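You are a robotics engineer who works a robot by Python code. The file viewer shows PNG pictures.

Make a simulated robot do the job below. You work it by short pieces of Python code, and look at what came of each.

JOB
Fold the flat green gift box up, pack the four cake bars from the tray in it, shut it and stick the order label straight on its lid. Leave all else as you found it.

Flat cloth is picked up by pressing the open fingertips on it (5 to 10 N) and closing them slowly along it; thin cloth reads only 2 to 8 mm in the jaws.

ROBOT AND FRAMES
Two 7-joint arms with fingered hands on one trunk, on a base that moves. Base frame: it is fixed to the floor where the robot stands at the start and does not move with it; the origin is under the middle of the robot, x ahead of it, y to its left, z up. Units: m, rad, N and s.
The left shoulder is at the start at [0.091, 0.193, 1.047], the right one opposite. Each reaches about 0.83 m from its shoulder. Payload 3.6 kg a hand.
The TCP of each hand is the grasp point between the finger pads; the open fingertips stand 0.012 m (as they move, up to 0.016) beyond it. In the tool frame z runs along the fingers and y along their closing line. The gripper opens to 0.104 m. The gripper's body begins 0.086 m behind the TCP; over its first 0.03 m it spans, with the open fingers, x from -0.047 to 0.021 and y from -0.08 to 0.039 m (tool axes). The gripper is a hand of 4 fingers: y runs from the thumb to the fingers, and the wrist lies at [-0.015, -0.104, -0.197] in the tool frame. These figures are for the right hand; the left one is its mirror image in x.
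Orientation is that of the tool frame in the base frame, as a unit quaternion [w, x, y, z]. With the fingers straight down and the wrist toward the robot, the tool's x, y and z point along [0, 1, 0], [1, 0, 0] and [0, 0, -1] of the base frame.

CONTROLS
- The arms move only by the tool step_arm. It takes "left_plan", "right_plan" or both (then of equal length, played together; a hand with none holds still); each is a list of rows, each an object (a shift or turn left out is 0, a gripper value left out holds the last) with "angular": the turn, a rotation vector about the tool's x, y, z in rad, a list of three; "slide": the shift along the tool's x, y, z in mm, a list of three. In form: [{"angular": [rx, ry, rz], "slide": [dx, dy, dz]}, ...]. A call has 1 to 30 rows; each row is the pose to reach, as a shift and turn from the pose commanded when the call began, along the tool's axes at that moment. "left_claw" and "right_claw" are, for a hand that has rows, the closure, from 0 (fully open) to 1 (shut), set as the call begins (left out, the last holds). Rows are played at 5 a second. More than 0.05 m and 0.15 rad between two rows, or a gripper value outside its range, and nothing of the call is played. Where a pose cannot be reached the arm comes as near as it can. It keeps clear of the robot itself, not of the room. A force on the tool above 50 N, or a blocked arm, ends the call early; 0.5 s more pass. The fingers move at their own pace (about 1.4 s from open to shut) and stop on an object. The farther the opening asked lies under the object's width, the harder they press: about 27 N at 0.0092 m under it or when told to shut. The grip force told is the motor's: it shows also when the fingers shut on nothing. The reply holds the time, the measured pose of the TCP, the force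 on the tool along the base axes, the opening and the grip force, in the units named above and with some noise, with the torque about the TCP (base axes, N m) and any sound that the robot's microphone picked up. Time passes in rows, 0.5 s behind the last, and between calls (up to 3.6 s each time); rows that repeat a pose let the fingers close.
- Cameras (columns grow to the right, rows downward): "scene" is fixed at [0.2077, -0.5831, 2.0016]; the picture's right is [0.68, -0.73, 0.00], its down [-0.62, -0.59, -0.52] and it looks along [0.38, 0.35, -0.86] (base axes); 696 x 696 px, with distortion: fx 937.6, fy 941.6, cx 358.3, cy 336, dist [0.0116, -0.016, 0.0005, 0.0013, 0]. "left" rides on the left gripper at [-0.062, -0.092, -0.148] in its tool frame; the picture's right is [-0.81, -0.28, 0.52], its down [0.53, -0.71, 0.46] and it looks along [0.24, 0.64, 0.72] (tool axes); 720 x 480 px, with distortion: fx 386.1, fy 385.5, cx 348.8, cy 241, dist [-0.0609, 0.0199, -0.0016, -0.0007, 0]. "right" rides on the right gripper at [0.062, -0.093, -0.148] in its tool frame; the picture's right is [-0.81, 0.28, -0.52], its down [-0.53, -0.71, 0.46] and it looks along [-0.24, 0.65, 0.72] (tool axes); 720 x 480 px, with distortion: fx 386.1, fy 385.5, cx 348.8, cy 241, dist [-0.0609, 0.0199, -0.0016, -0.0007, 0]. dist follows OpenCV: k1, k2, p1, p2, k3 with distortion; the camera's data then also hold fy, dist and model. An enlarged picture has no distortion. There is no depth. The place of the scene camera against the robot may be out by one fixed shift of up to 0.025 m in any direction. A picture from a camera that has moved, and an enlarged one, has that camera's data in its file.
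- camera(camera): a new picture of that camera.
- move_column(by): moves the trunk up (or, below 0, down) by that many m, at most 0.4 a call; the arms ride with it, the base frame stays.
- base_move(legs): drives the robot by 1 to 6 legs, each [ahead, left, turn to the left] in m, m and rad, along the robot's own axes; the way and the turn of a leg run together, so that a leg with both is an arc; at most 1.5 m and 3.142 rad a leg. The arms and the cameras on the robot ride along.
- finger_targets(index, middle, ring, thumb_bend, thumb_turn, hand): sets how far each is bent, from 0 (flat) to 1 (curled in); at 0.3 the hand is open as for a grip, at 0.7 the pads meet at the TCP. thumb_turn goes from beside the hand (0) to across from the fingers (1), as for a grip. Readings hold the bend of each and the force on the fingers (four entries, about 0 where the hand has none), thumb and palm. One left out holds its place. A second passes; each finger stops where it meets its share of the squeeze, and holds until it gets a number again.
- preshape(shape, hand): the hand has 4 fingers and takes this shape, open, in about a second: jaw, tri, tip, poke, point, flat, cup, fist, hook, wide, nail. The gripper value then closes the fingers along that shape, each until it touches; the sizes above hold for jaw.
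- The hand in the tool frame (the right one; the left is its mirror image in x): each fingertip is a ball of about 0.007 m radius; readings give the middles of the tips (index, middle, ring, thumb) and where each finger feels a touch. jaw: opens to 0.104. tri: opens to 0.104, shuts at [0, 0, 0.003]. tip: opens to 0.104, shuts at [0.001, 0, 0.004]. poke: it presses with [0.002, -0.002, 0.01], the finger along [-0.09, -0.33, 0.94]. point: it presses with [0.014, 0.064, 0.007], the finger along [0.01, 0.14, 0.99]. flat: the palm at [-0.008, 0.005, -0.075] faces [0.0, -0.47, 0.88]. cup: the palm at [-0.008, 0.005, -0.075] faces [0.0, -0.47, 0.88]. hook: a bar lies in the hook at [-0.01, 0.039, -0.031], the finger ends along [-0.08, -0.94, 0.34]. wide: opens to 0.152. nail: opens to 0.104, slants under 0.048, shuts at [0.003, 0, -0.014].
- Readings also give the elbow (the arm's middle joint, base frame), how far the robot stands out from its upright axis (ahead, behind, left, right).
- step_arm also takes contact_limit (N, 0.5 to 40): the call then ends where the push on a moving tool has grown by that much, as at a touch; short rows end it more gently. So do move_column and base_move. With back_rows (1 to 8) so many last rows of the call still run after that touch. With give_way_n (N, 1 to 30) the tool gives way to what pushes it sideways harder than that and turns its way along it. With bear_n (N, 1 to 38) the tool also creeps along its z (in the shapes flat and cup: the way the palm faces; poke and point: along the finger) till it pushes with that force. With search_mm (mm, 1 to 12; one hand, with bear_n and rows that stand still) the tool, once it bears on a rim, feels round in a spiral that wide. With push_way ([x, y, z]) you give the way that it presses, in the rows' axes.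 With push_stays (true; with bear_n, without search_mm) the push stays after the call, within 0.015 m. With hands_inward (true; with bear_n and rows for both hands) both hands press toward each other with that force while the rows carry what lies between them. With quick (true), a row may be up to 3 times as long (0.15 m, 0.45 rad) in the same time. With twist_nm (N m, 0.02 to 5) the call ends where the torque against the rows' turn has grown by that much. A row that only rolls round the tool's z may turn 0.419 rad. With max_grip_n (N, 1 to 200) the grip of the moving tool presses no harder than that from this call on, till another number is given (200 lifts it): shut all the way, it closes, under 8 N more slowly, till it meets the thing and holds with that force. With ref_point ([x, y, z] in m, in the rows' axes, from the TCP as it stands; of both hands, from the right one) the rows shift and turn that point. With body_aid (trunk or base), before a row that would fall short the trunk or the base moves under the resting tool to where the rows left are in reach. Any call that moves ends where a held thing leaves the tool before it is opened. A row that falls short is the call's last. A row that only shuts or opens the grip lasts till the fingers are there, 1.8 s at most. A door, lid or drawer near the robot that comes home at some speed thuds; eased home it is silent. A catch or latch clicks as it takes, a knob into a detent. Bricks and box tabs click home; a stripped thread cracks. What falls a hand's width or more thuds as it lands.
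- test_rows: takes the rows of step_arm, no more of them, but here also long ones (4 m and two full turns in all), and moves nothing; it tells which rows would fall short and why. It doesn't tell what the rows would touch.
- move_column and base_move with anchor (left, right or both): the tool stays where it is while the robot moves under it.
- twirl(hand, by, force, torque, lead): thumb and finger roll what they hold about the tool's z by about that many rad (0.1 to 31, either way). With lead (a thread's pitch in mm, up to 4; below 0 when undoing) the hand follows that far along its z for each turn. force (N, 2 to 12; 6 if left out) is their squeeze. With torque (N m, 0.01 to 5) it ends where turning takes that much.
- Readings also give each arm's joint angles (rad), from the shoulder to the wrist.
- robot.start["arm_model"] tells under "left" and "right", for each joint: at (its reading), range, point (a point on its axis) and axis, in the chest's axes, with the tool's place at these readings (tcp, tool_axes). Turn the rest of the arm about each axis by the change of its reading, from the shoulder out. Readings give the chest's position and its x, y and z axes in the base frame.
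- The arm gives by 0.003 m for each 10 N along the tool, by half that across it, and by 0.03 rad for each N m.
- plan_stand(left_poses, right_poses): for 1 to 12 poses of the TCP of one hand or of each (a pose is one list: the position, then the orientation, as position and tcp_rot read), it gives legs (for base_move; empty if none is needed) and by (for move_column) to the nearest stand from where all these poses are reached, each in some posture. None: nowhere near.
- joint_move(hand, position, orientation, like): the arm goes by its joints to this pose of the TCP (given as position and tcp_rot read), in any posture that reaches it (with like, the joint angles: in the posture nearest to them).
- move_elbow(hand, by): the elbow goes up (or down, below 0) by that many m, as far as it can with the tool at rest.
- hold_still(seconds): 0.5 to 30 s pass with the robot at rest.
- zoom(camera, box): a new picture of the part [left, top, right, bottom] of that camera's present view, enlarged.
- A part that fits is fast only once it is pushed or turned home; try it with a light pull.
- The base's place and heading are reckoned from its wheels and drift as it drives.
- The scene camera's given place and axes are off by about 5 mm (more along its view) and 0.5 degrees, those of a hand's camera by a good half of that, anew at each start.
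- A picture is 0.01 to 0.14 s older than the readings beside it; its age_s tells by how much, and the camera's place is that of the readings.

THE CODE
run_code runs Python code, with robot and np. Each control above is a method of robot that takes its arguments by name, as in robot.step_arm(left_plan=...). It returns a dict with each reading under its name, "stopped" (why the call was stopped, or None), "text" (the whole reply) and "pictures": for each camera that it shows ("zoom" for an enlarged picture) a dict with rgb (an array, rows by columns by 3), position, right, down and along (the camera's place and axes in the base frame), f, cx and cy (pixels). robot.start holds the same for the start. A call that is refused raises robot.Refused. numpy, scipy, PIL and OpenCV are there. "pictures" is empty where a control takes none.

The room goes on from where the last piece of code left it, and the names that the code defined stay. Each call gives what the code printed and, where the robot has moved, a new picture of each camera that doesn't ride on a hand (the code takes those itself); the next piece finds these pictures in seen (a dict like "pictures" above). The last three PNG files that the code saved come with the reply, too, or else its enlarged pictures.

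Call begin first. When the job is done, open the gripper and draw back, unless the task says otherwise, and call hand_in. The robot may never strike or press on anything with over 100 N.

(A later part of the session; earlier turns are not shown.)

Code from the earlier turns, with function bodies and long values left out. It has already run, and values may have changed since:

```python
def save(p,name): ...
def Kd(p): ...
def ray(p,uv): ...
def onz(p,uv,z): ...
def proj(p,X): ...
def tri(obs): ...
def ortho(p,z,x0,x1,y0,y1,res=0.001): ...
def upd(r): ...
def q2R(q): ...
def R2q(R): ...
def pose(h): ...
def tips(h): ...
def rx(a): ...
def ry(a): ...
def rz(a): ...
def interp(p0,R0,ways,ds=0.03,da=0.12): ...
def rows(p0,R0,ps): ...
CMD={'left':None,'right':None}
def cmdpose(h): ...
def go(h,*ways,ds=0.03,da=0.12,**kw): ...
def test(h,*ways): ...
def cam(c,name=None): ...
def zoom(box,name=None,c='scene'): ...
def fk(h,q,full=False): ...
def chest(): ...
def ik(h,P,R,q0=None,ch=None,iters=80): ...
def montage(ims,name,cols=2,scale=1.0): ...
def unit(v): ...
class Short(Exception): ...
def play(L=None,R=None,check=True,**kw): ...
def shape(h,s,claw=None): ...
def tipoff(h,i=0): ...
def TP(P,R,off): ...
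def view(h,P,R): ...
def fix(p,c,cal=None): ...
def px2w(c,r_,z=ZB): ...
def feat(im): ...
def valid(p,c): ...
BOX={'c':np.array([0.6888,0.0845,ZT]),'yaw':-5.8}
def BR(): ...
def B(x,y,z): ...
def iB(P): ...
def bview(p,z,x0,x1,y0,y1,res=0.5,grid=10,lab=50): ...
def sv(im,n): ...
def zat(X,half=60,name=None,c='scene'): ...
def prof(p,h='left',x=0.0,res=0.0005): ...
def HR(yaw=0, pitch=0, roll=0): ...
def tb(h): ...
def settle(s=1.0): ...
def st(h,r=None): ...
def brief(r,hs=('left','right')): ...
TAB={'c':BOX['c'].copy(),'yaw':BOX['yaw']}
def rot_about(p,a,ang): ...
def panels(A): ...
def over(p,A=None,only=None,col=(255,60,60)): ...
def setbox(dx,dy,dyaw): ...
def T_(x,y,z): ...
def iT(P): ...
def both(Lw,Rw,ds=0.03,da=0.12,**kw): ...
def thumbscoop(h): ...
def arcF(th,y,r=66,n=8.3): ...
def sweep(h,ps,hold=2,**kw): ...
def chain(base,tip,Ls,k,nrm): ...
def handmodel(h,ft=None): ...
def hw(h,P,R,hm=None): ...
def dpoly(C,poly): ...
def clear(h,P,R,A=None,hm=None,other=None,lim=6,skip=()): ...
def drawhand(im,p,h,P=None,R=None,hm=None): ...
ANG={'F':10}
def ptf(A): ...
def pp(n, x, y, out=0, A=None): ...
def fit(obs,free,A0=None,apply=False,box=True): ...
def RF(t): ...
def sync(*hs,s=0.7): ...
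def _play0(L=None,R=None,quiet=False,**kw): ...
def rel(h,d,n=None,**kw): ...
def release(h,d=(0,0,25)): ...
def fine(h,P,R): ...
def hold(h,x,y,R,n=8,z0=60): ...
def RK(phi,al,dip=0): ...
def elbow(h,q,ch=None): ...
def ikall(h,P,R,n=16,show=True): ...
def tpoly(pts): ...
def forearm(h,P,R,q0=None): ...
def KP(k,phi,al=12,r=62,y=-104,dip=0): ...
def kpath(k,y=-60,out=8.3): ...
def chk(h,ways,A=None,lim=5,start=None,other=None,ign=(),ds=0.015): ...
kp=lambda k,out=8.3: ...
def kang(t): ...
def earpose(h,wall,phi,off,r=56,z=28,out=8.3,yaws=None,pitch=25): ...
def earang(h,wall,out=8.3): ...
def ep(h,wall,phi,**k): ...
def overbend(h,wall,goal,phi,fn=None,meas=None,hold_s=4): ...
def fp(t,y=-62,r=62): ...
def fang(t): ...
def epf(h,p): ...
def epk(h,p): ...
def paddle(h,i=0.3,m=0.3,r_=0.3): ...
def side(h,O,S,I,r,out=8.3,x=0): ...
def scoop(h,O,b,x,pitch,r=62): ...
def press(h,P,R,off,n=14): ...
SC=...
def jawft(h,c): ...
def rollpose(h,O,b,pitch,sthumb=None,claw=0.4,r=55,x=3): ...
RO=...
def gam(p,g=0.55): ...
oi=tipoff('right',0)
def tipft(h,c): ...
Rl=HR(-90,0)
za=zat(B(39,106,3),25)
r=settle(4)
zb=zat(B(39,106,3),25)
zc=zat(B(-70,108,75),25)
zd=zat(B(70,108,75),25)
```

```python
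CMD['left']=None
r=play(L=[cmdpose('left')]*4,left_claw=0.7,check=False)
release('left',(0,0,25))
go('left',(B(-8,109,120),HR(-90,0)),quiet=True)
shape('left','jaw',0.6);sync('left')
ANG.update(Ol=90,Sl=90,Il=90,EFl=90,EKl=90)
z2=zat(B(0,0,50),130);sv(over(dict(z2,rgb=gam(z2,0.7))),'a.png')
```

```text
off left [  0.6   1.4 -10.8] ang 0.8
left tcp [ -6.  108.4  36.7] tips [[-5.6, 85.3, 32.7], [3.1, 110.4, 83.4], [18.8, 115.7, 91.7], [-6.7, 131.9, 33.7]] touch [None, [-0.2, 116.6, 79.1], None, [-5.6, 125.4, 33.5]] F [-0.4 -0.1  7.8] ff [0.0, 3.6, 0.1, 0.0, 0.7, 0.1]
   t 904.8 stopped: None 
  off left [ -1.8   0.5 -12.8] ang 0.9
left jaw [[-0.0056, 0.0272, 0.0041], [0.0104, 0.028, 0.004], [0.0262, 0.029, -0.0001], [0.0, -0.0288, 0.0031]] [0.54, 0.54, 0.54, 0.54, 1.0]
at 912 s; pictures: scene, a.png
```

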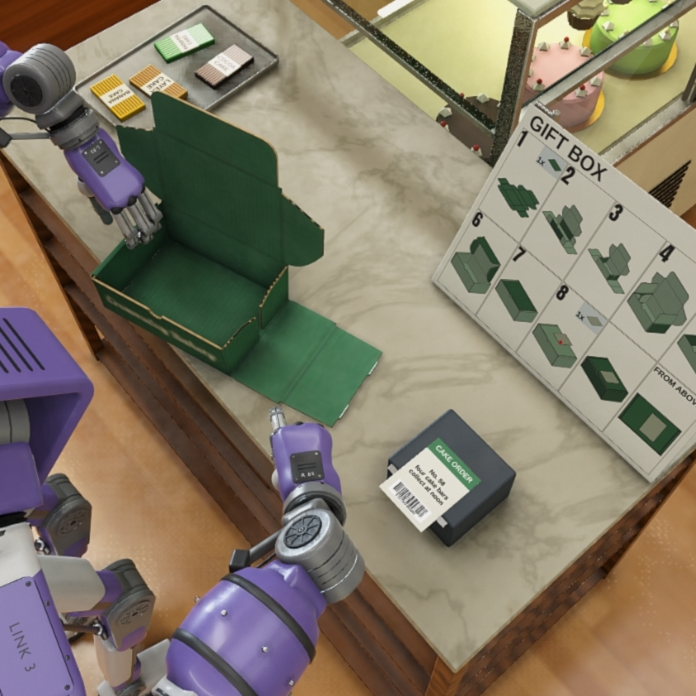

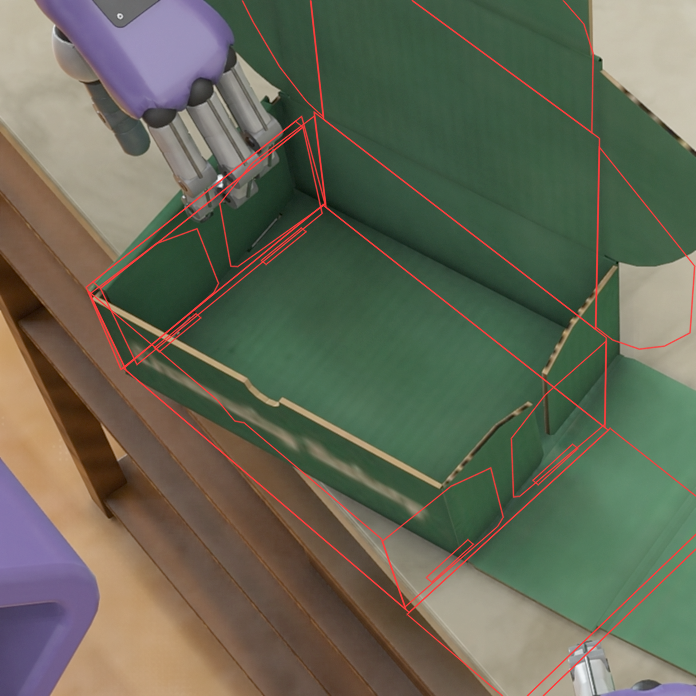

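```python
fit([(z2,(282,92),'K',152,109.5),(z2,(95,297),'F',-151.5,109.5),(z2,(442,486),'F',-151.5,-109.5),(z2,(616,264),'K',152,-109.5),(z2,(621,354),'base',73.5,-112),(z2,(475,564),'base',-75,-112),(z2,(601,58),'Lid',295,-102),(z2,(531,404),'EFr',-133,-178.5),(z2,(545,374),'EKr',133,-178.5)],['K','F','Lid','EFr','EKr'],apply=True)
print('box in table frame',iT(BOX['c']),BOX['yaw']-TAB['yaw'])
sv(over(dict(z2,rgb=gam(z2,0.7))),'a.png');st('left')
w=[(B(-8,109,120),HR(-90,0)),(B(-8,109,50),HR(-90,0))];chk('left',w,lim=8)
```

```text
box [19.9 10.4 10.9] {'K': 85.1, 'F': 87.5, 'Lid': -1.0, 'EFr': 87.5, 'EKr': 89.8} res mm [-1.7  0.3 -0.1  0.6  1.2  0.5  1.  -0.8  1.3  0.4 -3.6 -1.8  1.4  1.3  0.2 -0.4  0.1 -0.1]
box in table frame [-102.7727   17.546     0.    ] 18.66541257750021
left tcp [ -8.1 101.6 119. ] tips [[-18.7, 76.0, 114.8], [-3.1, 72.2, 114.8], [12.2, 68.2, 118.9], [-2.7, 129.9, 116.0]] touch None F [0.1 0.1 0.1] ff [0.0, 0.1, 0.0, 0.1, 0.0, 0.1]
chk left 7 rows: clear
at 912 s; pictures: a.png
```

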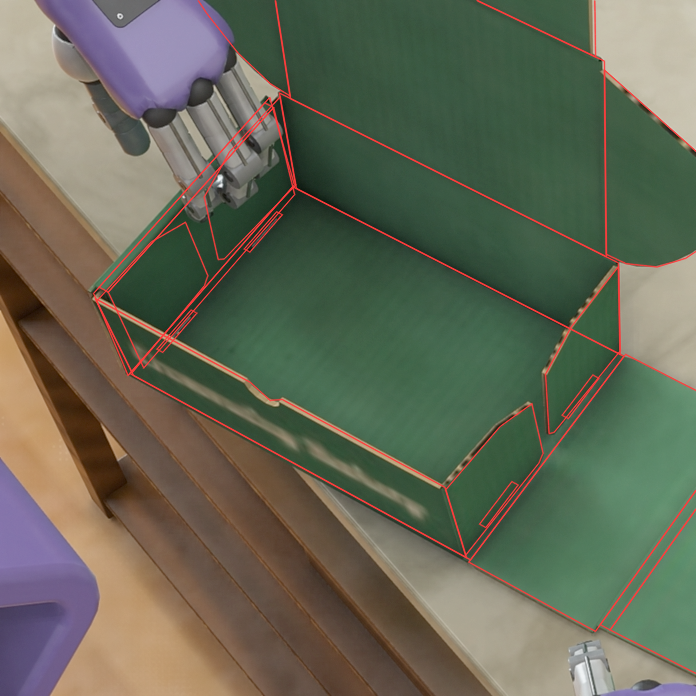

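```python
def boxpose(xT,yT,dyaw): return {'c':T_(xT,yT,0),'yaw':TAB['yaw']+dyaw}
def carry(h,new,n=None,ds=0.006,da=0.04,lift=0.0):
    p,R=cmdpose(h);loc=BR().T@(p-BOX['c']);Rloc=BR().T@R;c0,y0=BOX['c'].copy(),BOX['yaw']
    n=n or int(max(np.linalg.norm(new['c']-c0)/ds,abs(new['yaw']-y0)/1.2,2))
    ps=[]
    for t in np.linspace(0,1,n+1)[1:]:
        Y=rz(y0+(new['yaw']-y0)*t);ps.append((c0+(new['c']-c0)*t+Y@loc+[0,0,lift],Y@Rloc))
    r=play(**{h[0].upper():ps+[ps[-1]]});BOX.update(new);return r
go('right',TP(B(-90,-260,130),HR(40,20),oi),quiet=True)
go('left',w[0],quiet=True);fine('left',*w[0]);go('left',w[1],ds=0.008,quiet=True)
r=play(L=[w[1]]*7,left_claw=1.0,max_grip_n=22,check=False);print(r['left_opening'])
carry('left',boxpose(-122,0,-2.5),lift=0.001)
z2=zat(B(0,-50,50),150);sv(over(dict(z2,rgb=gam(z2,0.7))),'a.png')
```

```text
left tcp [ -8.5 110.6  49.3] tips [[-10.1, 102.6, 45.7], [1.3, 103.1, 46.1], [18.7, 106.6, 48.9], [-8.7, 121.4, 45.7]] touch [[-10.7, 106.8, 45.5], [1.4, 108.3, 46.7], [17.7, 112.0, 48.5], [-7.5, 116.9, 45.7]] F [ 0.1 -0.1  0.1] ff [14.5, 5.3, 1.9, 0.0, 21.3, 0.0]
   t 919.7 stopped: None 
0.0025
left tcp [ 8.3 95.4 49.5] tips [[2.0, 89.3, 45.2], [15.7, 85.5, 45.5], [32.4, 80.7, 50.0], [13.4, 104.6, 46.4]] touch [[3.0, 93.1, 44.5], [16.9, 89.9, 45.5], [32.5, 85.5, 49.6], [12.8, 100.9, 47.1]] F [-0.8 -0.9  0. ] ff [14.2, 4.7, 2.3, 0.1, 21.0, 0.0]
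   t 923.5 stopped: None
at 924 s; pictures: scene, a.png
```

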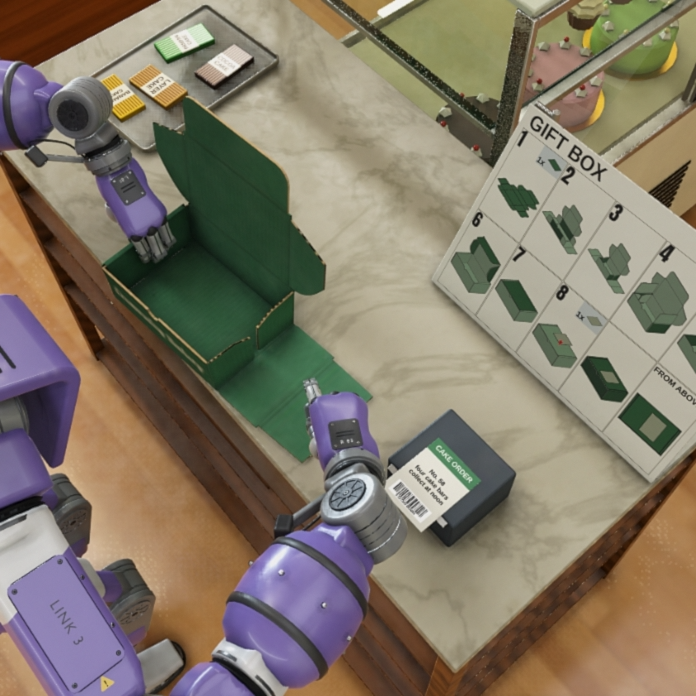

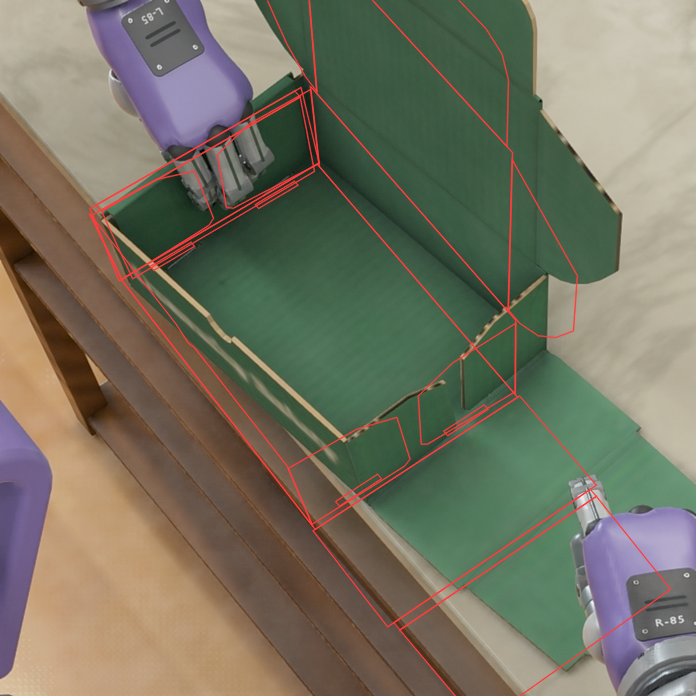

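```python
fit([(z2,(304,72),'K',152,109.5),(z2,(103,219),'F',-151.5,109.5),(z2,(346,440),'F',-151.5,-109.5),(z2,(545,276),'K',152,-109.5),(z2,(548,351),'base',73.5,-112),(z2,(370,503),'base',-75,-112),(z2,(541,97),'Lid',295,-102),(z2,(568,670),'Ir',-68,-272),(z2,(640,429),'Or',75,-190.5)],['K','F','Lid'],apply=True)
print('box in table frame',iT(BOX['c']),BOX['yaw']-TAB['yaw'])
carry('left',boxpose(-122,0,-3))
z2=zat(B(0,-50,50),150);sv(over(dict(z2,rgb=gam(z2,0.7))),'a.png')
```

```text
box [19.5  2.9  8. ] {'K': 86.0, 'F': 87.2, 'Lid': -2.7} res mm [-1.4 -0.5  0.2 -0.1  0.1  0.4  0.3 -1.1  0.4 -0.2 -0.5  0.5  1.5  2.2 -1.   0.2  0.4 -1.3]
box in table frame [-102.3902    2.0667    0.    ] 5.507073635422025
left tcp [-15.2 110.2  50.4] tips [[-25.3, 104.0, 45.3], [-7.5, 100.3, 47.7], [9.4, 97.6, 50.7], [-13.8, 121.5, 47.1]] touch [[-24.0, 108.1, 45.3], [-6.5, 105.5, 47.2], [11.5, 103.1, 50.8], [-13.8, 116.2, 47.9]] F [ 0.3 -0.8 -1.2] ff [16.4, 3.3, 2.9, 0.0, 22.5, 0.0]
   t 925.2 stopped: None
at 925 s; pictures: scene, a.png
```

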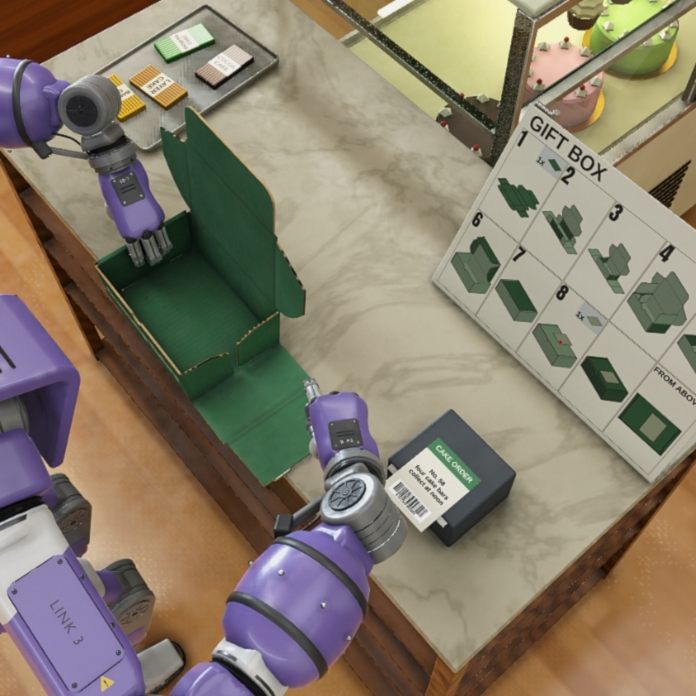

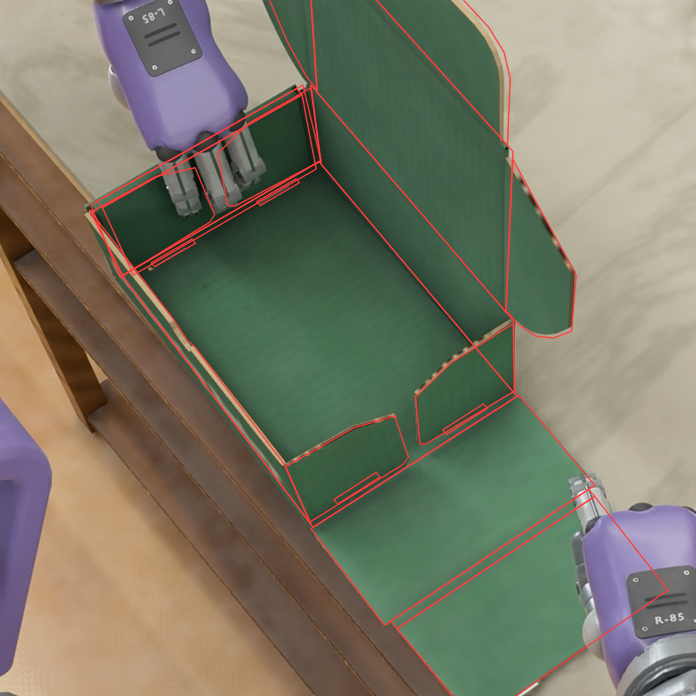

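```python
p,R=cmdpose('left');r=play(L=[(p-[0,0,0.001],R)]*5,left_claw=0.65,check=False,quiet=True)
go('left',(p+[0,0,0.07],R),(B(-15,70,150),HR(-84,2)),ds=0.015,quiet=True)
paddle('left');thumbscoop('right');sync()
om=tipoff('left',1);Rl=HR(-84,2,0)
w=[TP(B(2,22,100),Rl,om),TP(B(2,22,12),Rl,om)];chk('left',w,lim=6)
go('left',w[0],quiet=True);press('left',(2,22),Rl,om,16)
ot=tipoff('right',3);R=HR(80,22)
w=[TP(B(-55,-295,70),R,ot),TP(B(-55,-292,-15),R,ot),TP(B(-55,-260,-15),R,ot)];chk('right',w,lim=10)
for c in SC:
    P,A=scoop('right',*c);print(c,clear('right',*P,A,lim=8),forearm('right',*P))
z2=zat(B(0,-50,50),150);sv(over(dict(z2,rgb=gam(z2,0.7))),'a.png')
```

```text
left [[-0.0054, 0.0568, 0.0026], [0.0111, 0.0591, 0.0041], [0.0267, 0.0601, 0.0002], [-0.0394, 0.0565, -0.0469]]
right nail [[0.0018, 0.028, -0.0137], [-0.0088, -0.0037, -0.047], [-0.0254, -0.0073, -0.0548], [-0.0002, -0.0281, -0.0149]] [0.64, 0.93, 0.95, 0.41, 1.0]
[[0.0048, -0.0061, -0.0579], [-0.0096, -0.0072, -0.0567], [-0.0244, -0.0097, -0.0633], [-0.0002, -0.0281, -0.0149]]
chk left 10 rows: f02-base 4@9, f12-base 2@9, f12-table 5@9
left tcp [-13.   78.3   8.4] tips [[-12.1, 19.2, 8.9], [2.9, 20.2, 10.5], [21.4, 22.0, 12.4], [-47.1, 20.9, 58.2]] touch [None, [1.9, 17.2, 2.8], None, None] F [-1.7  2.9 12.8] ff [0.1, 14.0, 0.0, 0.0, 0.1, 0.1]
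   t 948.7 stopped: None {'left_still pressing with': 16}
chk right 16 rows: f10-Ir 10@12, f11-Ir 8@13, f12-Ir 8@13, t2-Ir 7@15, t1-Ir 7@15
(-3, 0, -53, 22) [('t1', 'Ir', 0.8), ('t2', 'Ir', -1.8)] ('ik 0.000 m 0.75', {}, 'elbow', array([-340., -442.,  193.]))
(4, 8, -53, 22) [('t1', 'Ir', 4.5), ('t2', 'Ir', 0.1)] ('ik 0.000 m 0.67', {}, 'elbow', array([-342., -453.,  204.]))
(15, 18, -50, 22) [('t2', 'Ir', 0.0)] ('ik 0.000 m 0.55', {}, 'elbow', array([-337., -466.,  217.]))
(30, 24, -40, 22) [('t2', 'Ir', 0.1)] ('ik 0.000 m 0.45', {}, 'elbow', array([-317., -477.,  228.]))
(45, 24, -30, 22) [('t2', 'Ir', 0.1)] ('ik 0.000 m 0.38', {}, 'elbow', array([-291., -482.,  237.]))
(60, 24, -22, 22) [('t2', 'Ir', 0.1)] ('ik 0.000 m 0.34', {}, 'elbow', array([-259., -484.,  247.]))
(75, 24, -15, 22) [('t2', 'Ir', 0.1)] ('ik 0.000 m 0.32', {}, 'elbow', array([-227., -474.,  247.]))
(90, 24, -10, 22) [('t2', 'Ir', 0.1)] ('ik 0.000 m 0.33', {}, 'elbow', array([-203., -449.,  229.]))
(90, 44, -8, 22) [('t2', 'Ir', 0.0)] ('ik 0.000 m 0.36', {}, 'elbow', array([-195., -433.,  219.]))
(90, 64, -8, 20) [('t2', 'Ir', 0.0)] ('ik 0.000 m 0.39', {}, 'elbow', array([-184., -422.,  214.]))
at 949 s; pictures: scene, a.png
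```

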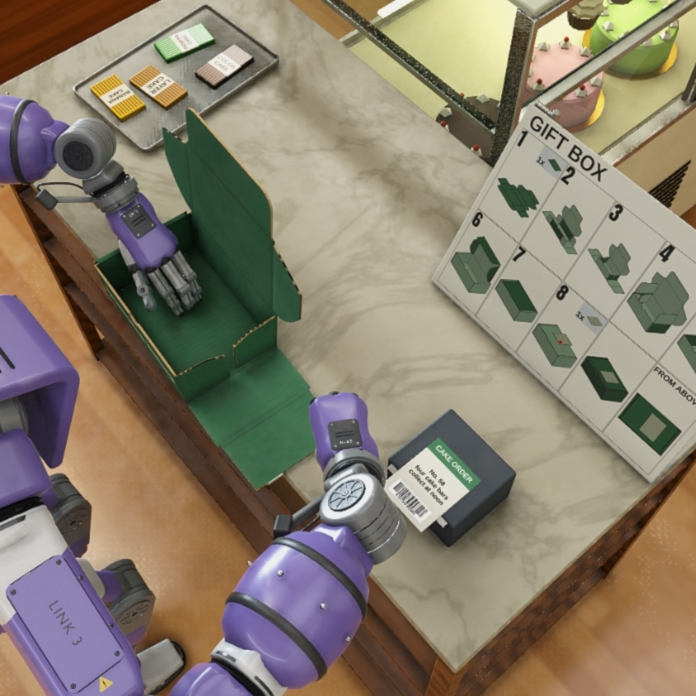

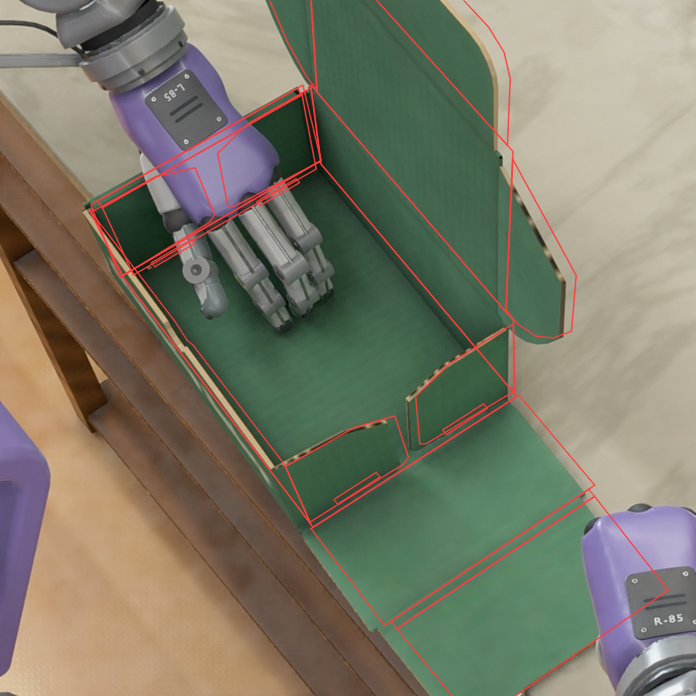

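```python
fit([(z2,(307,85),'K',152,109.5),(z2,(86,211),'F',-151.5,109.5),(z2,(274,468),'F',-151.5,-109.5),(z2,(508,327),'K',152,-109.5),(z2,(510,402),'base',73.5,-112),(z2,(302,531),'base',-75,-112),(z2,(501,153),'Lid',295,-102),(z2,(377,631),'Or',-75,-190.5),(z2,(586,494),'Or',75,-190.5),(z2,(385,421),'EFr',-133,-178.5),(z2,(408,398),'EKr',133,-178.5)],['K','F','Lid','EFr','EKr'],apply=True)
print('box in table frame',iT(BOX['c']),BOX['yaw']-TAB['yaw'])
R=HR(80,22)
w=[TP(B(-53,-295,70),R,ot),TP(B(-53,-292,-15),R,ot),TP(B(-53,-260,-15),R,ot)];chk('right',w,lim=6)
go('right',*w[:2],ds=0.02,quiet=True);sync('right');go('right',w[2],ds=0.01)
go('right',*[scoop('right',*c)[0] for c in SC[:5]],ds=0.008)
z1=zat(B(0,-130,60),110)
go('right',*[scoop('right',*c)[0] for c in SC[5:]],ds=0.008);settle(2);st('right')
z2=zat(B(0,-90,60),110);montage([over(z1,scoop('right',*SC[4])[1]),over(z2,scoop('right',*SC[9])[1])],'m.png')
p1=fix(cam('left'),'left');sv(over(p1,scoop('right',*SC[9])[1]),'b.png')
```

```text
box [-4.4 -0.  -0.6] {'K': 85.2, 'F': 87.3, 'Lid': -1.0, 'EFr': 87.8, 'EKr': 90.7} res mm [ 0.6  1.2 -1.1  0.2  0.7  0.2 -0.3 -1.1 -0.2 -0.8 -0.2  0.2  1.4  2.7 -1.7 -0.5  0.3 -1.5  0.7 -0.5 -0.2  0.2]
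box in table frame [-126.3524    0.2114    0.    ] -3.601321074081441
chk right 16 rows: clear
right tcp [ -46.5 -229.5  -17.7] tips [[-56.1, -255.8, 33.6], [-42.0, -258.8, 32.1], [-28.3, -266.1, 37.3], [-51.8, -260.7, -14.6]] touch None F [-1.5  0.1 -0.3] ff [0.0, 0.1, 0.0, 0.0, 0.1, 0.1]
   t 953.9 stopped: None {'left_still pressing with': 16}
right tcp [ -23.3 -172.6  113.9] tips [[-33.0, -198.9, 165.2], [-18.9, -202.0, 163.7], [-5.2, -209.3, 168.9], [-28.6, -203.8, 117.0]] touch [None, None, None, [-29.9, -199.0, 120.2]] F [ 0.8 -1.1 -0.5] ff [0.0, 0.0, 0.1, 0.0, 0.8, 0.1]
   t 958.6 stopped: None {'left_still pressing with': 16}
right tcp [ -1.2 -26.4 115.1] tips [[-10.5, -51.0, 167.3], [3.5, -54.1, 165.8], [17.3, -61.2, 171.2], [-6.5, -57.5, 119.4]] touch [None, None, None, [-2.3, -51.8, 113.2]] F [-0.4 -1.2  1.3] ff [0.0, 0.1, 0.1, 0.0, 1.6, 0.0]
   t 963.2 stopped: None {'left_still pressing with': 16}
right tcp [ -1.4 -26.5 115.1] tips [[-10.7, -51.0, 167.3], [3.3, -54.1, 165.8], [17.1, -61.2, 171.2], [-6.7, -57.5, 119.4]] touch [None, None, None, [-2.8, -50.8, 113.7]] F [ 0.3 -0.9  1.2] ff [0.0, 0.1, 0.0, 0.1, 1.3, 0.1]
at 965 s; pictures: scene, m.png, b.png
```

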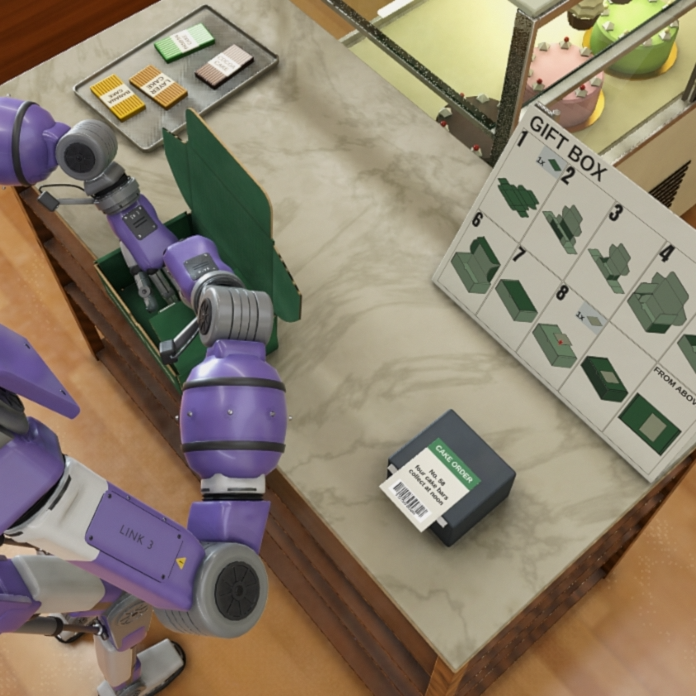

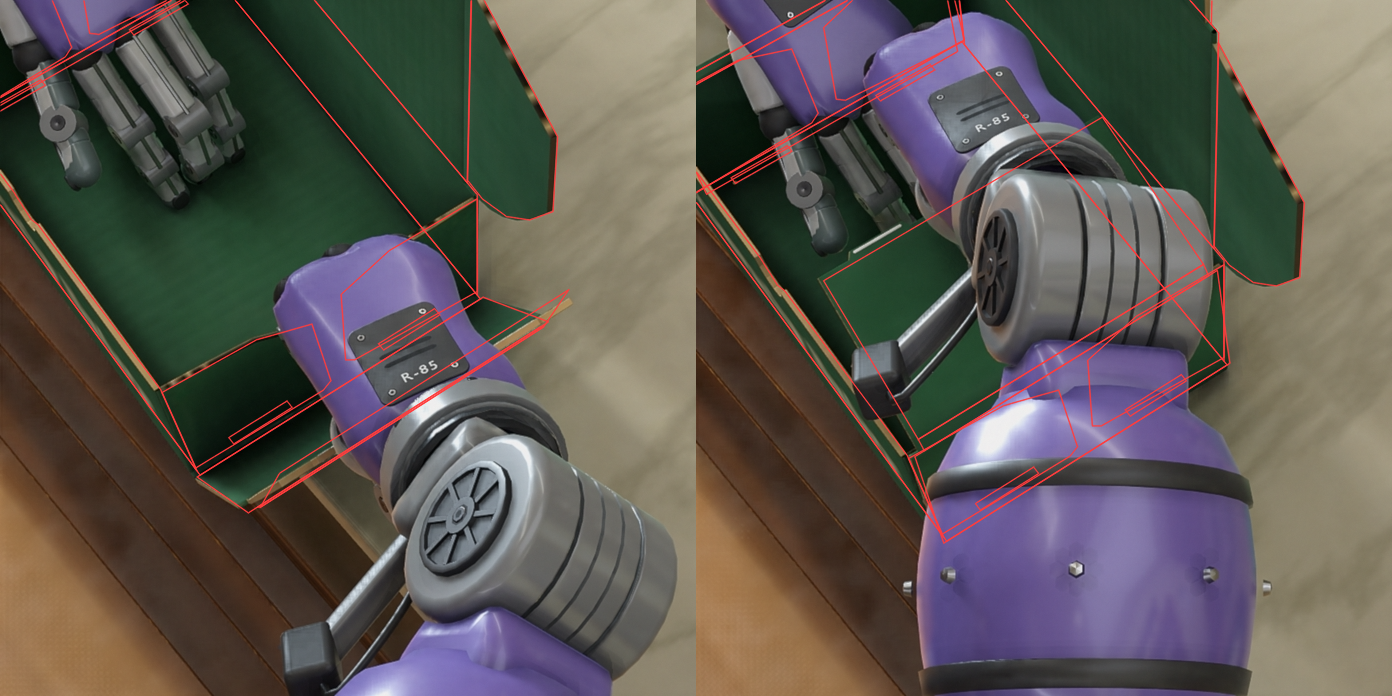

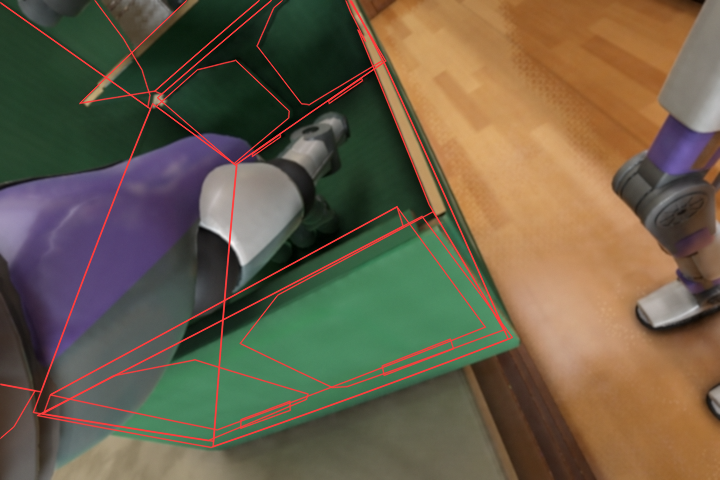

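```python
go('right',*[scoop('right',*c)[0] for c in (SC[8],SC[7],SC[6],(58,20,-15,22),(48,20,-15,22))],ds=0.015,quiet=True)
rel('right',(0,-40,20),quiet=True)
shape('right','jaw',0.4);sync('right',s=1.2)
ANG.update(Or=66,Sr=14,Ir=14)
z0=zat(B(0,-110,70),100)
P0=rollpose('right',*RO[0])[0];chk('right',[P0],lim=5)
for c in RO[:6]:
    P,cl,A,ft=rollpose('right',*c);print(c,clear('right',*P,A,handmodel('right',ft),lim=8),forearm('right',*P))
sv(over(z0),'a.png')
```

```text
right jaw [[0.0056, 0.0384, 0.0039], [-0.0114, 0.039, 0.0041], [-0.0264, 0.039, -0.0003], [-0.0001, -0.0387, 0.0026]] [0.46, 0.46, 0.45, 0.46, 0.99]
chk right 3 rows: clear
(58, 20, 32, None) [('f01', 'Ir', 0.0), ('f02', 'Ir', 0.1), ('f11', 'Ir', -6.8), ('f12', 'Ir', -6.3), ('f21', 'Ir', -1.9), ('f22', 'Ir', -1.4)] ('ik 0.000 m 0.66', {}, 'elbow', array([-276., -464.,  212.]))
(75, 35, 30, None) [('f02', 'Ir', 0.0), ('f11', 'Ir', 2.2), ('f12', 'Ir', 0.0), ('f22', 'Ir', 2.9)] ('ik 0.000 m 0.56', {}, 'elbow', array([-258., -458.,  210.]))
(90, 45, 22, None) [('f02', 'Ir', 0.0), ('f11', 'Ir', 7.1), ('f12', 'Ir', 0.0), ('f22', 'Ir', 3.7)] ('ik 0.000 m 0.46', {}, 'elbow', array([-219., -463.,  228.]))
(90, 70, 10, None) [('f02', 'Ir', 0.1), ('f12', 'Ir', 0.1), ('f22', 'Ir', 4.1)] ('ik 0.000 m 0.41', {}, 'elbow', array([-170., -463.,  259.]))
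(90, 90, 0, None) [('f02', 'Ir', 0.0), ('f12', 'Ir', 0.0), ('f22', 'Ir', 4.2)] ('ik 0.000 m 0.40', {}, 'elbow', array([-134., -448.,  275.]))
(90, 108, -4, None) [('f02', 'Ir', 0.1), ('f12', 'Ir', 0.1), ('f22', 'Ir', 4.2)] ('ik 0.000 m 0.42', {}, 'elbow', array([-124., -439.,  274.]))
at 974 s; pictures: scene, a.png
```

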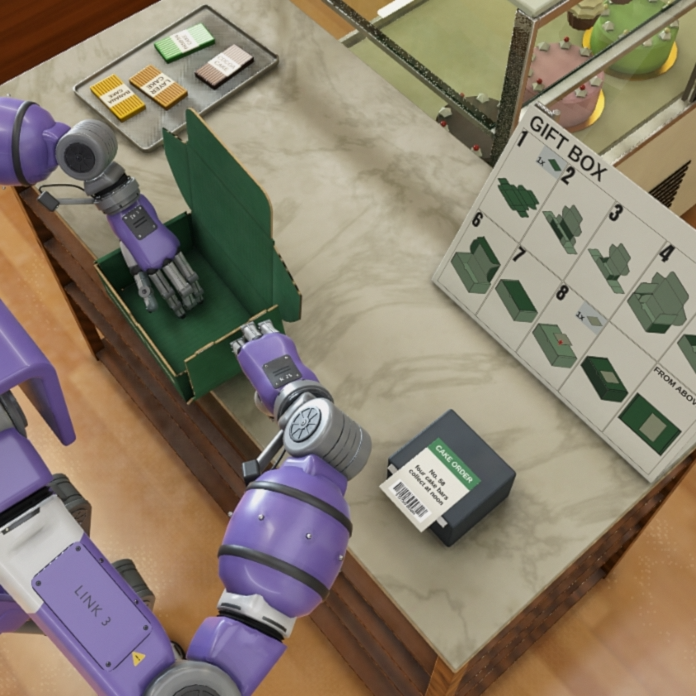

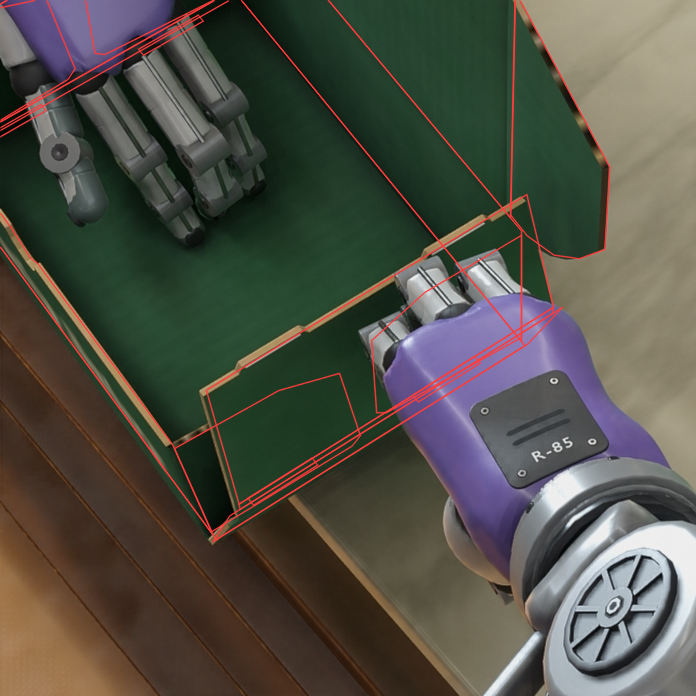

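```python
go('right',P0,ds=0.015,quiet=True);fine('right',*P0)
go('right',*[rollpose('right',*c)[0] for c in RO[1:5]],ds=0.007,da=0.06)
P,cl,A,ft=rollpose('right',*RO[5])
go('right',P,ds=0.004,da=0.06)
z2=zat(B(0,-80,70),100);sv(over(dict(z2,rgb=gam(z2,0.7)),A),'a.png')
p1=fix(cam('right'),'right');sv(over(p1,A),'b.png')
```

```text
right tcp [ -6.9 -91.6  95.8] tips [[-12.8, -53.1, 92.9], [4.5, -53.8, 91.3], [19.5, -52.7, 95.8], [-6.9, -130.4, 93.4]] touch [[-15.6, -49.6, 84.3], [2.4, -54.6, 83.5], None, None] F [ 1.  -0.2  1.6] ff [0.8, 1.2, 0.0, 0.1, 0.1, 0.0]
   t 981.0 stopped: None {'left_still pressing with': 16}
right tcp [ -7.4 -91.   79.8] tips [[-12.9, -53.8, 73.1], [4.1, -53.6, 72.8], [19.1, -52.2, 77.3], [-7.5, -129.8, 79.9]] touch [None, [1.3, -54.0, 65.4], None, None] F [-0.6 -0.3  2.4] ff [0.0, 1.8, 0.1, 0.1, 0.0, 0.0]
   t 982.2 stopped: None {'left_still pressing with': 16}
at 982 s; pictures: scene, a.png, b.png
```

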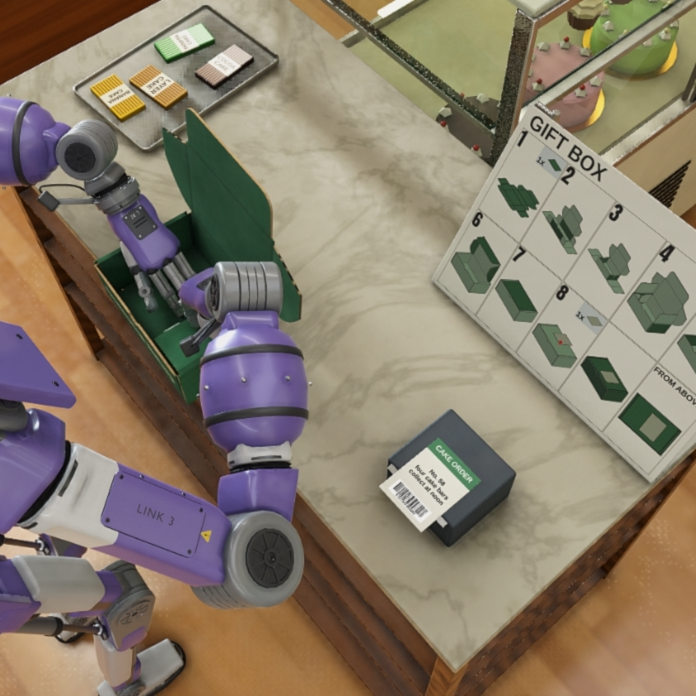

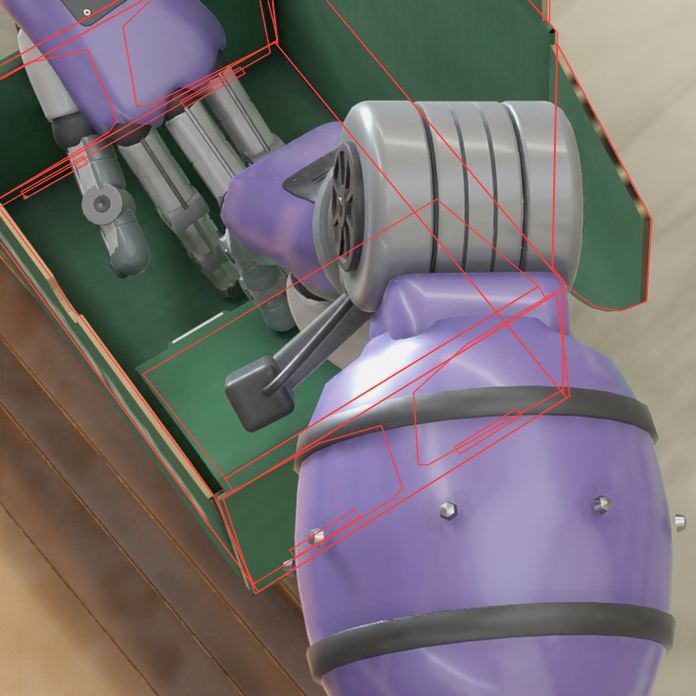

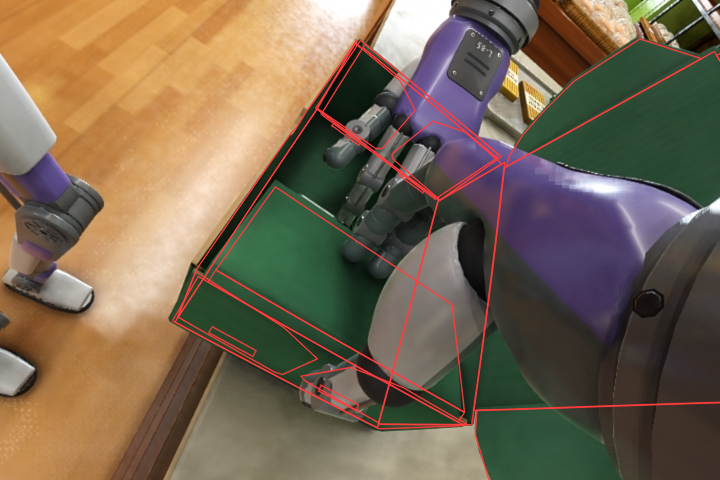

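```python
RO3=[(90,116,-6,122,0.4,55),(90,130,-7,121,0.4,56),(90,143,-7,121,0.4,57),(90,155,-7,121,0.4,58),(90,163,-6,122,0.4,58)]
for c in RO3:
    P,cl,A,ft=rollpose('right',*c)
    r=go('right',P,P,ds=0.004,da=0.04,right_claw=cl,max_grip_n=22)
    if r['stopped']: break
P3=(B(-8,-108,28.5),HR(90,-6))
r=play(R=interp(*P,[P3],0.001)+[P3]*6,right_claw=0.95,max_grip_n=22,check=False);print(r['right_opening'],r['right_gripper_force']);st('left')
p1=fix(cam('left'),'left');sv(gam(p1,0.6),'b.png');p1=fix(cam('right'),'right');sv(gam(p1,0.7),'c.png')
```

```text
right tcp [ -7.  -87.6  72.4] tips [[-13.2, -54.3, 64.7], [4.1, -55.1, 65.8], [20.5, -53.2, 68.9], [-6.9, -122.3, 72.8]] touch [None, [2.4, -56.8, 57.9], None, None] F [0.  0.3 1.3] ff [0.0, 1.8, 0.1, 0.0, 0.1, 0.1]
   t 983.3 stopped: None {'left_still pressing with': 16}
right tcp [ -8.9 -89.9  59.3] tips [[-14.7, -59.8, 51.6], [2.2, -60.1, 52.0], [17.6, -63.4, 56.2], [-9.3, -121.0, 59.8]] touch [None, [2.1, -62.3, 45.6], None, None] F [0.3 0.1 1.9] ff [0.0, 2.3, 0.0, 0.1, 0.1, 0.1]
   t 984.6 stopped: None {'left_still pressing with': 16}
right tcp [ -7.6 -94.   46.8] tips [[-13.4, -70.2, 40.2], [3.1, -68.7, 39.0], [19.4, -71.4, 43.6], [-8.1, -119.4, 46.8]] touch [[-13.8, -75.5, 36.2], [5.3, -72.6, 32.6], None, [-7.6, -114.0, 47.6]] F [-0.  -1.   3.4] ff [0.6, 1.0, 0.1, 0.0, 2.3, 0.0]
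   t 986.1 stopped: None {'left_still pressing with': 16}
right tcp [ -7.6 -98.5  37. ] tips [[-12.8, -77.8, 32.3], [3.6, -76.3, 31.3], [19.5, -80.1, 34.9], [-8.1, -119.4, 37.6]] touch [[-13.3, -83.3, 28.7], [3.4, -83.7, 29.2], [19.3, -85.9, 32.7], [-8.0, -113.5, 36.8]] F [ 0.6 -0.3  2.4] ff [0.5, 0.5, 0.6, 0.0, 1.6, 0.1]
   t 987.4 stopped: None {'left_still pressing with': 16}
right tcp [  -7.5 -101.    34.3] tips [[-13.8, -82.9, 28.7], [3.3, -83.0, 29.3], [19.7, -83.1, 32.6], [-7.0, -120.1, 32.9]] touch [[-14.2, -88.5, 26.4], [3.1, -88.4, 28.3], [20.0, -89.3, 30.3], [-8.3, -114.3, 32.6]] F [0.2 0.5 5.3] ff [1.9, 1.8, 0.4, 0.1, 2.6, 0.0]
   t 988.7 stopped: None {'left_still pressing with': 16}
right tcp [  -7.3 -110.1   29.8] tips [[-14.0, -100.4, 26.5], [3.8, -100.0, 26.7], [19.7, -98.5, 31.0], [-8.0, -118.8, 29.9]] touch [[-13.7, -105.0, 26.3], [3.8, -104.1, 27.2], [19.9, -105.3, 29.8], [-6.6, -114.3, 29.7]] F [-2.2  0.4  9.1] ff [9.3, 3.9, 0.7, 0.0, 16.6, 0.0]
   t 992.0 stopped: None {'left_still pressing with': 16}
0.0139 21.9
left tcp [-9.5 76.4  5.6] tips [[-9.1, 16.2, 7.4], [5.9, 19.5, 10.9], [25.5, 20.5, 9.7], [-42.9, 18.8, 55.7]] touch [[-9.2, 15.1, 2.4], [6.1, 15.8, 2.3], None, None] F [ 0.1  0.7 14.8] ff [6.5, 8.2, 0.1, 0.0, 0.1, 0.0]
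at 992 s; pictures: scene, b.png, c.png
```

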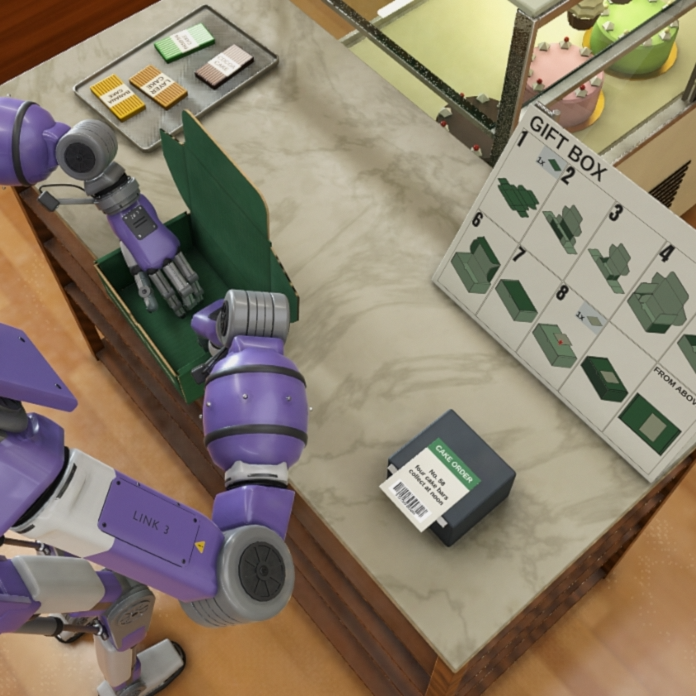

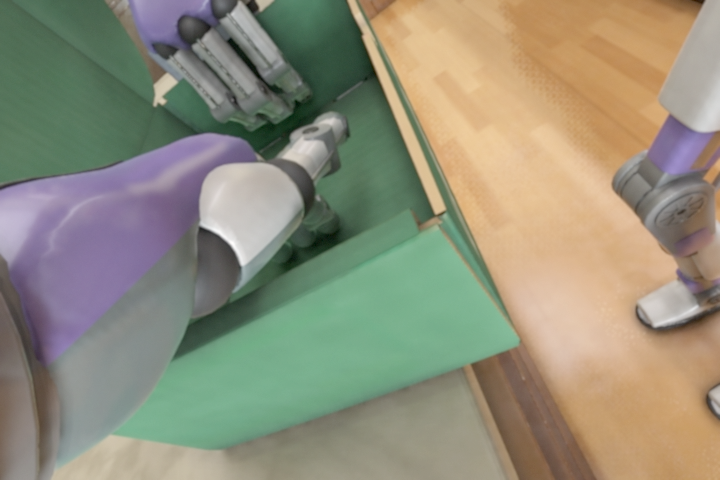

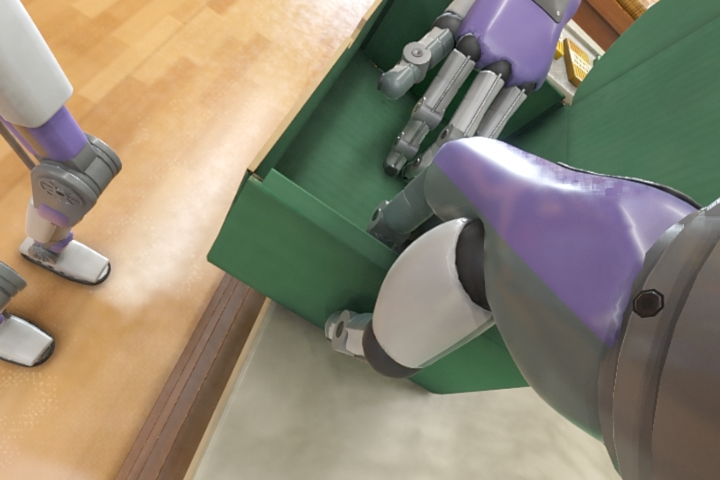

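```python
r=settle(3);print(r.get('heard'))
r=play(R=[P3]*6,right_claw=0.55,check=False)
go('right',(B(-8,-103,70),HR(90,-3)),ds=0.01,right_claw=0.4,quiet=True)
go('right',(B(-8,-103,125),HR(90,0)),ds=0.012,quiet=True)
shape('right','tip',0.45);sync('right',s=1.2)
ANG.update(Or=87,Sr=66,Ir=72)
p1=fix(cam('left'),'left');p2=fix(cam('right'),'right');montage([over(dict(p1,rgb=gam(p1,0.6))),over(dict(p2,rgb=gam(p2,0.7)))],'m.png')
```

```text
None
right tcp [  -7.2 -109.    29.9] tips [[-13.1, -79.7, 22.4], [3.9, -80.0, 22.6], [20.6, -78.0, 26.1], [-6.5, -139.9, 30.0]] touch None F [-0.2  0.1  0.3] ff [0.0, 0.0, 0.0, 0.0, 0.1, 0.0]
   t 998.5 stopped: None {'left_still pressing with': 16, 'heard': 'click, click, click, click'}
SOUND ['heard: click, click, click, click']
right tip [[0.0004, 0.0364, 0.0044], [-0.0076, -0.0037, -0.0461], [-0.0256, -0.0073, -0.0544], [0.0001, -0.0377, 0.0028]] [0.48, 0.93, 0.95, 0.49, 1.0]
at 1005 s; pictures: scene, m.png
```

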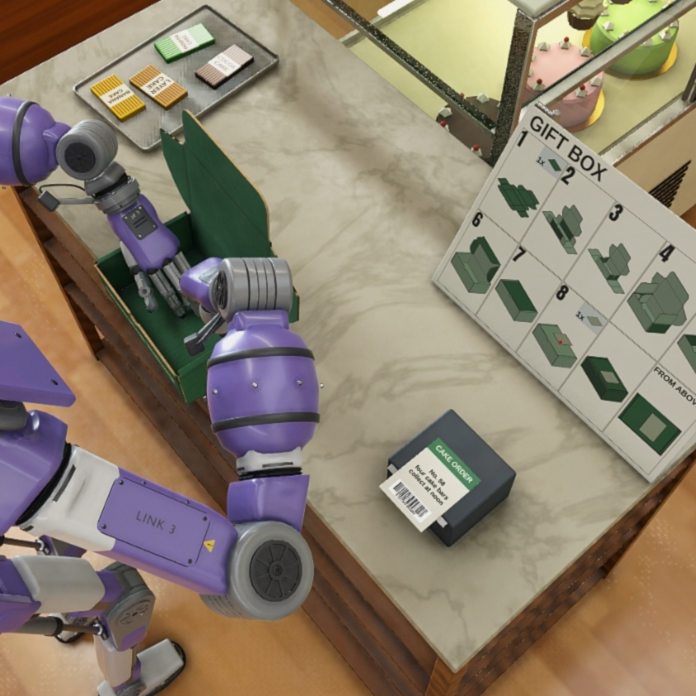

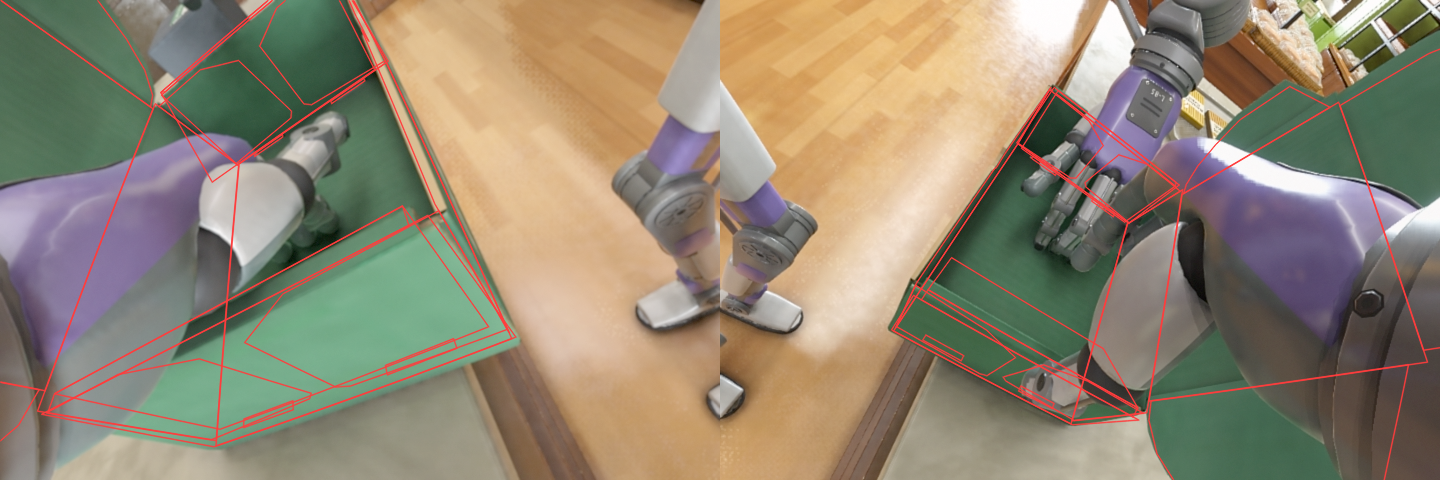

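```python
ANG.update(Or=90,Sr=90,Ir=90,EFr=90,EKr=90)
za=zat(B(-39,-106,3),60,None,'left');sv(gam(za,0.55),'a.png')
zb=zat(B(-39,106,3),50,None,'right');sv(gam(zb,0.55),'b.png')
zc=zat(B(-72,-108,75),30);sv(gam(zc,0.6),'c.png')
```

```text
at 1005 s; pictures: a.png, b.png, c.png
```

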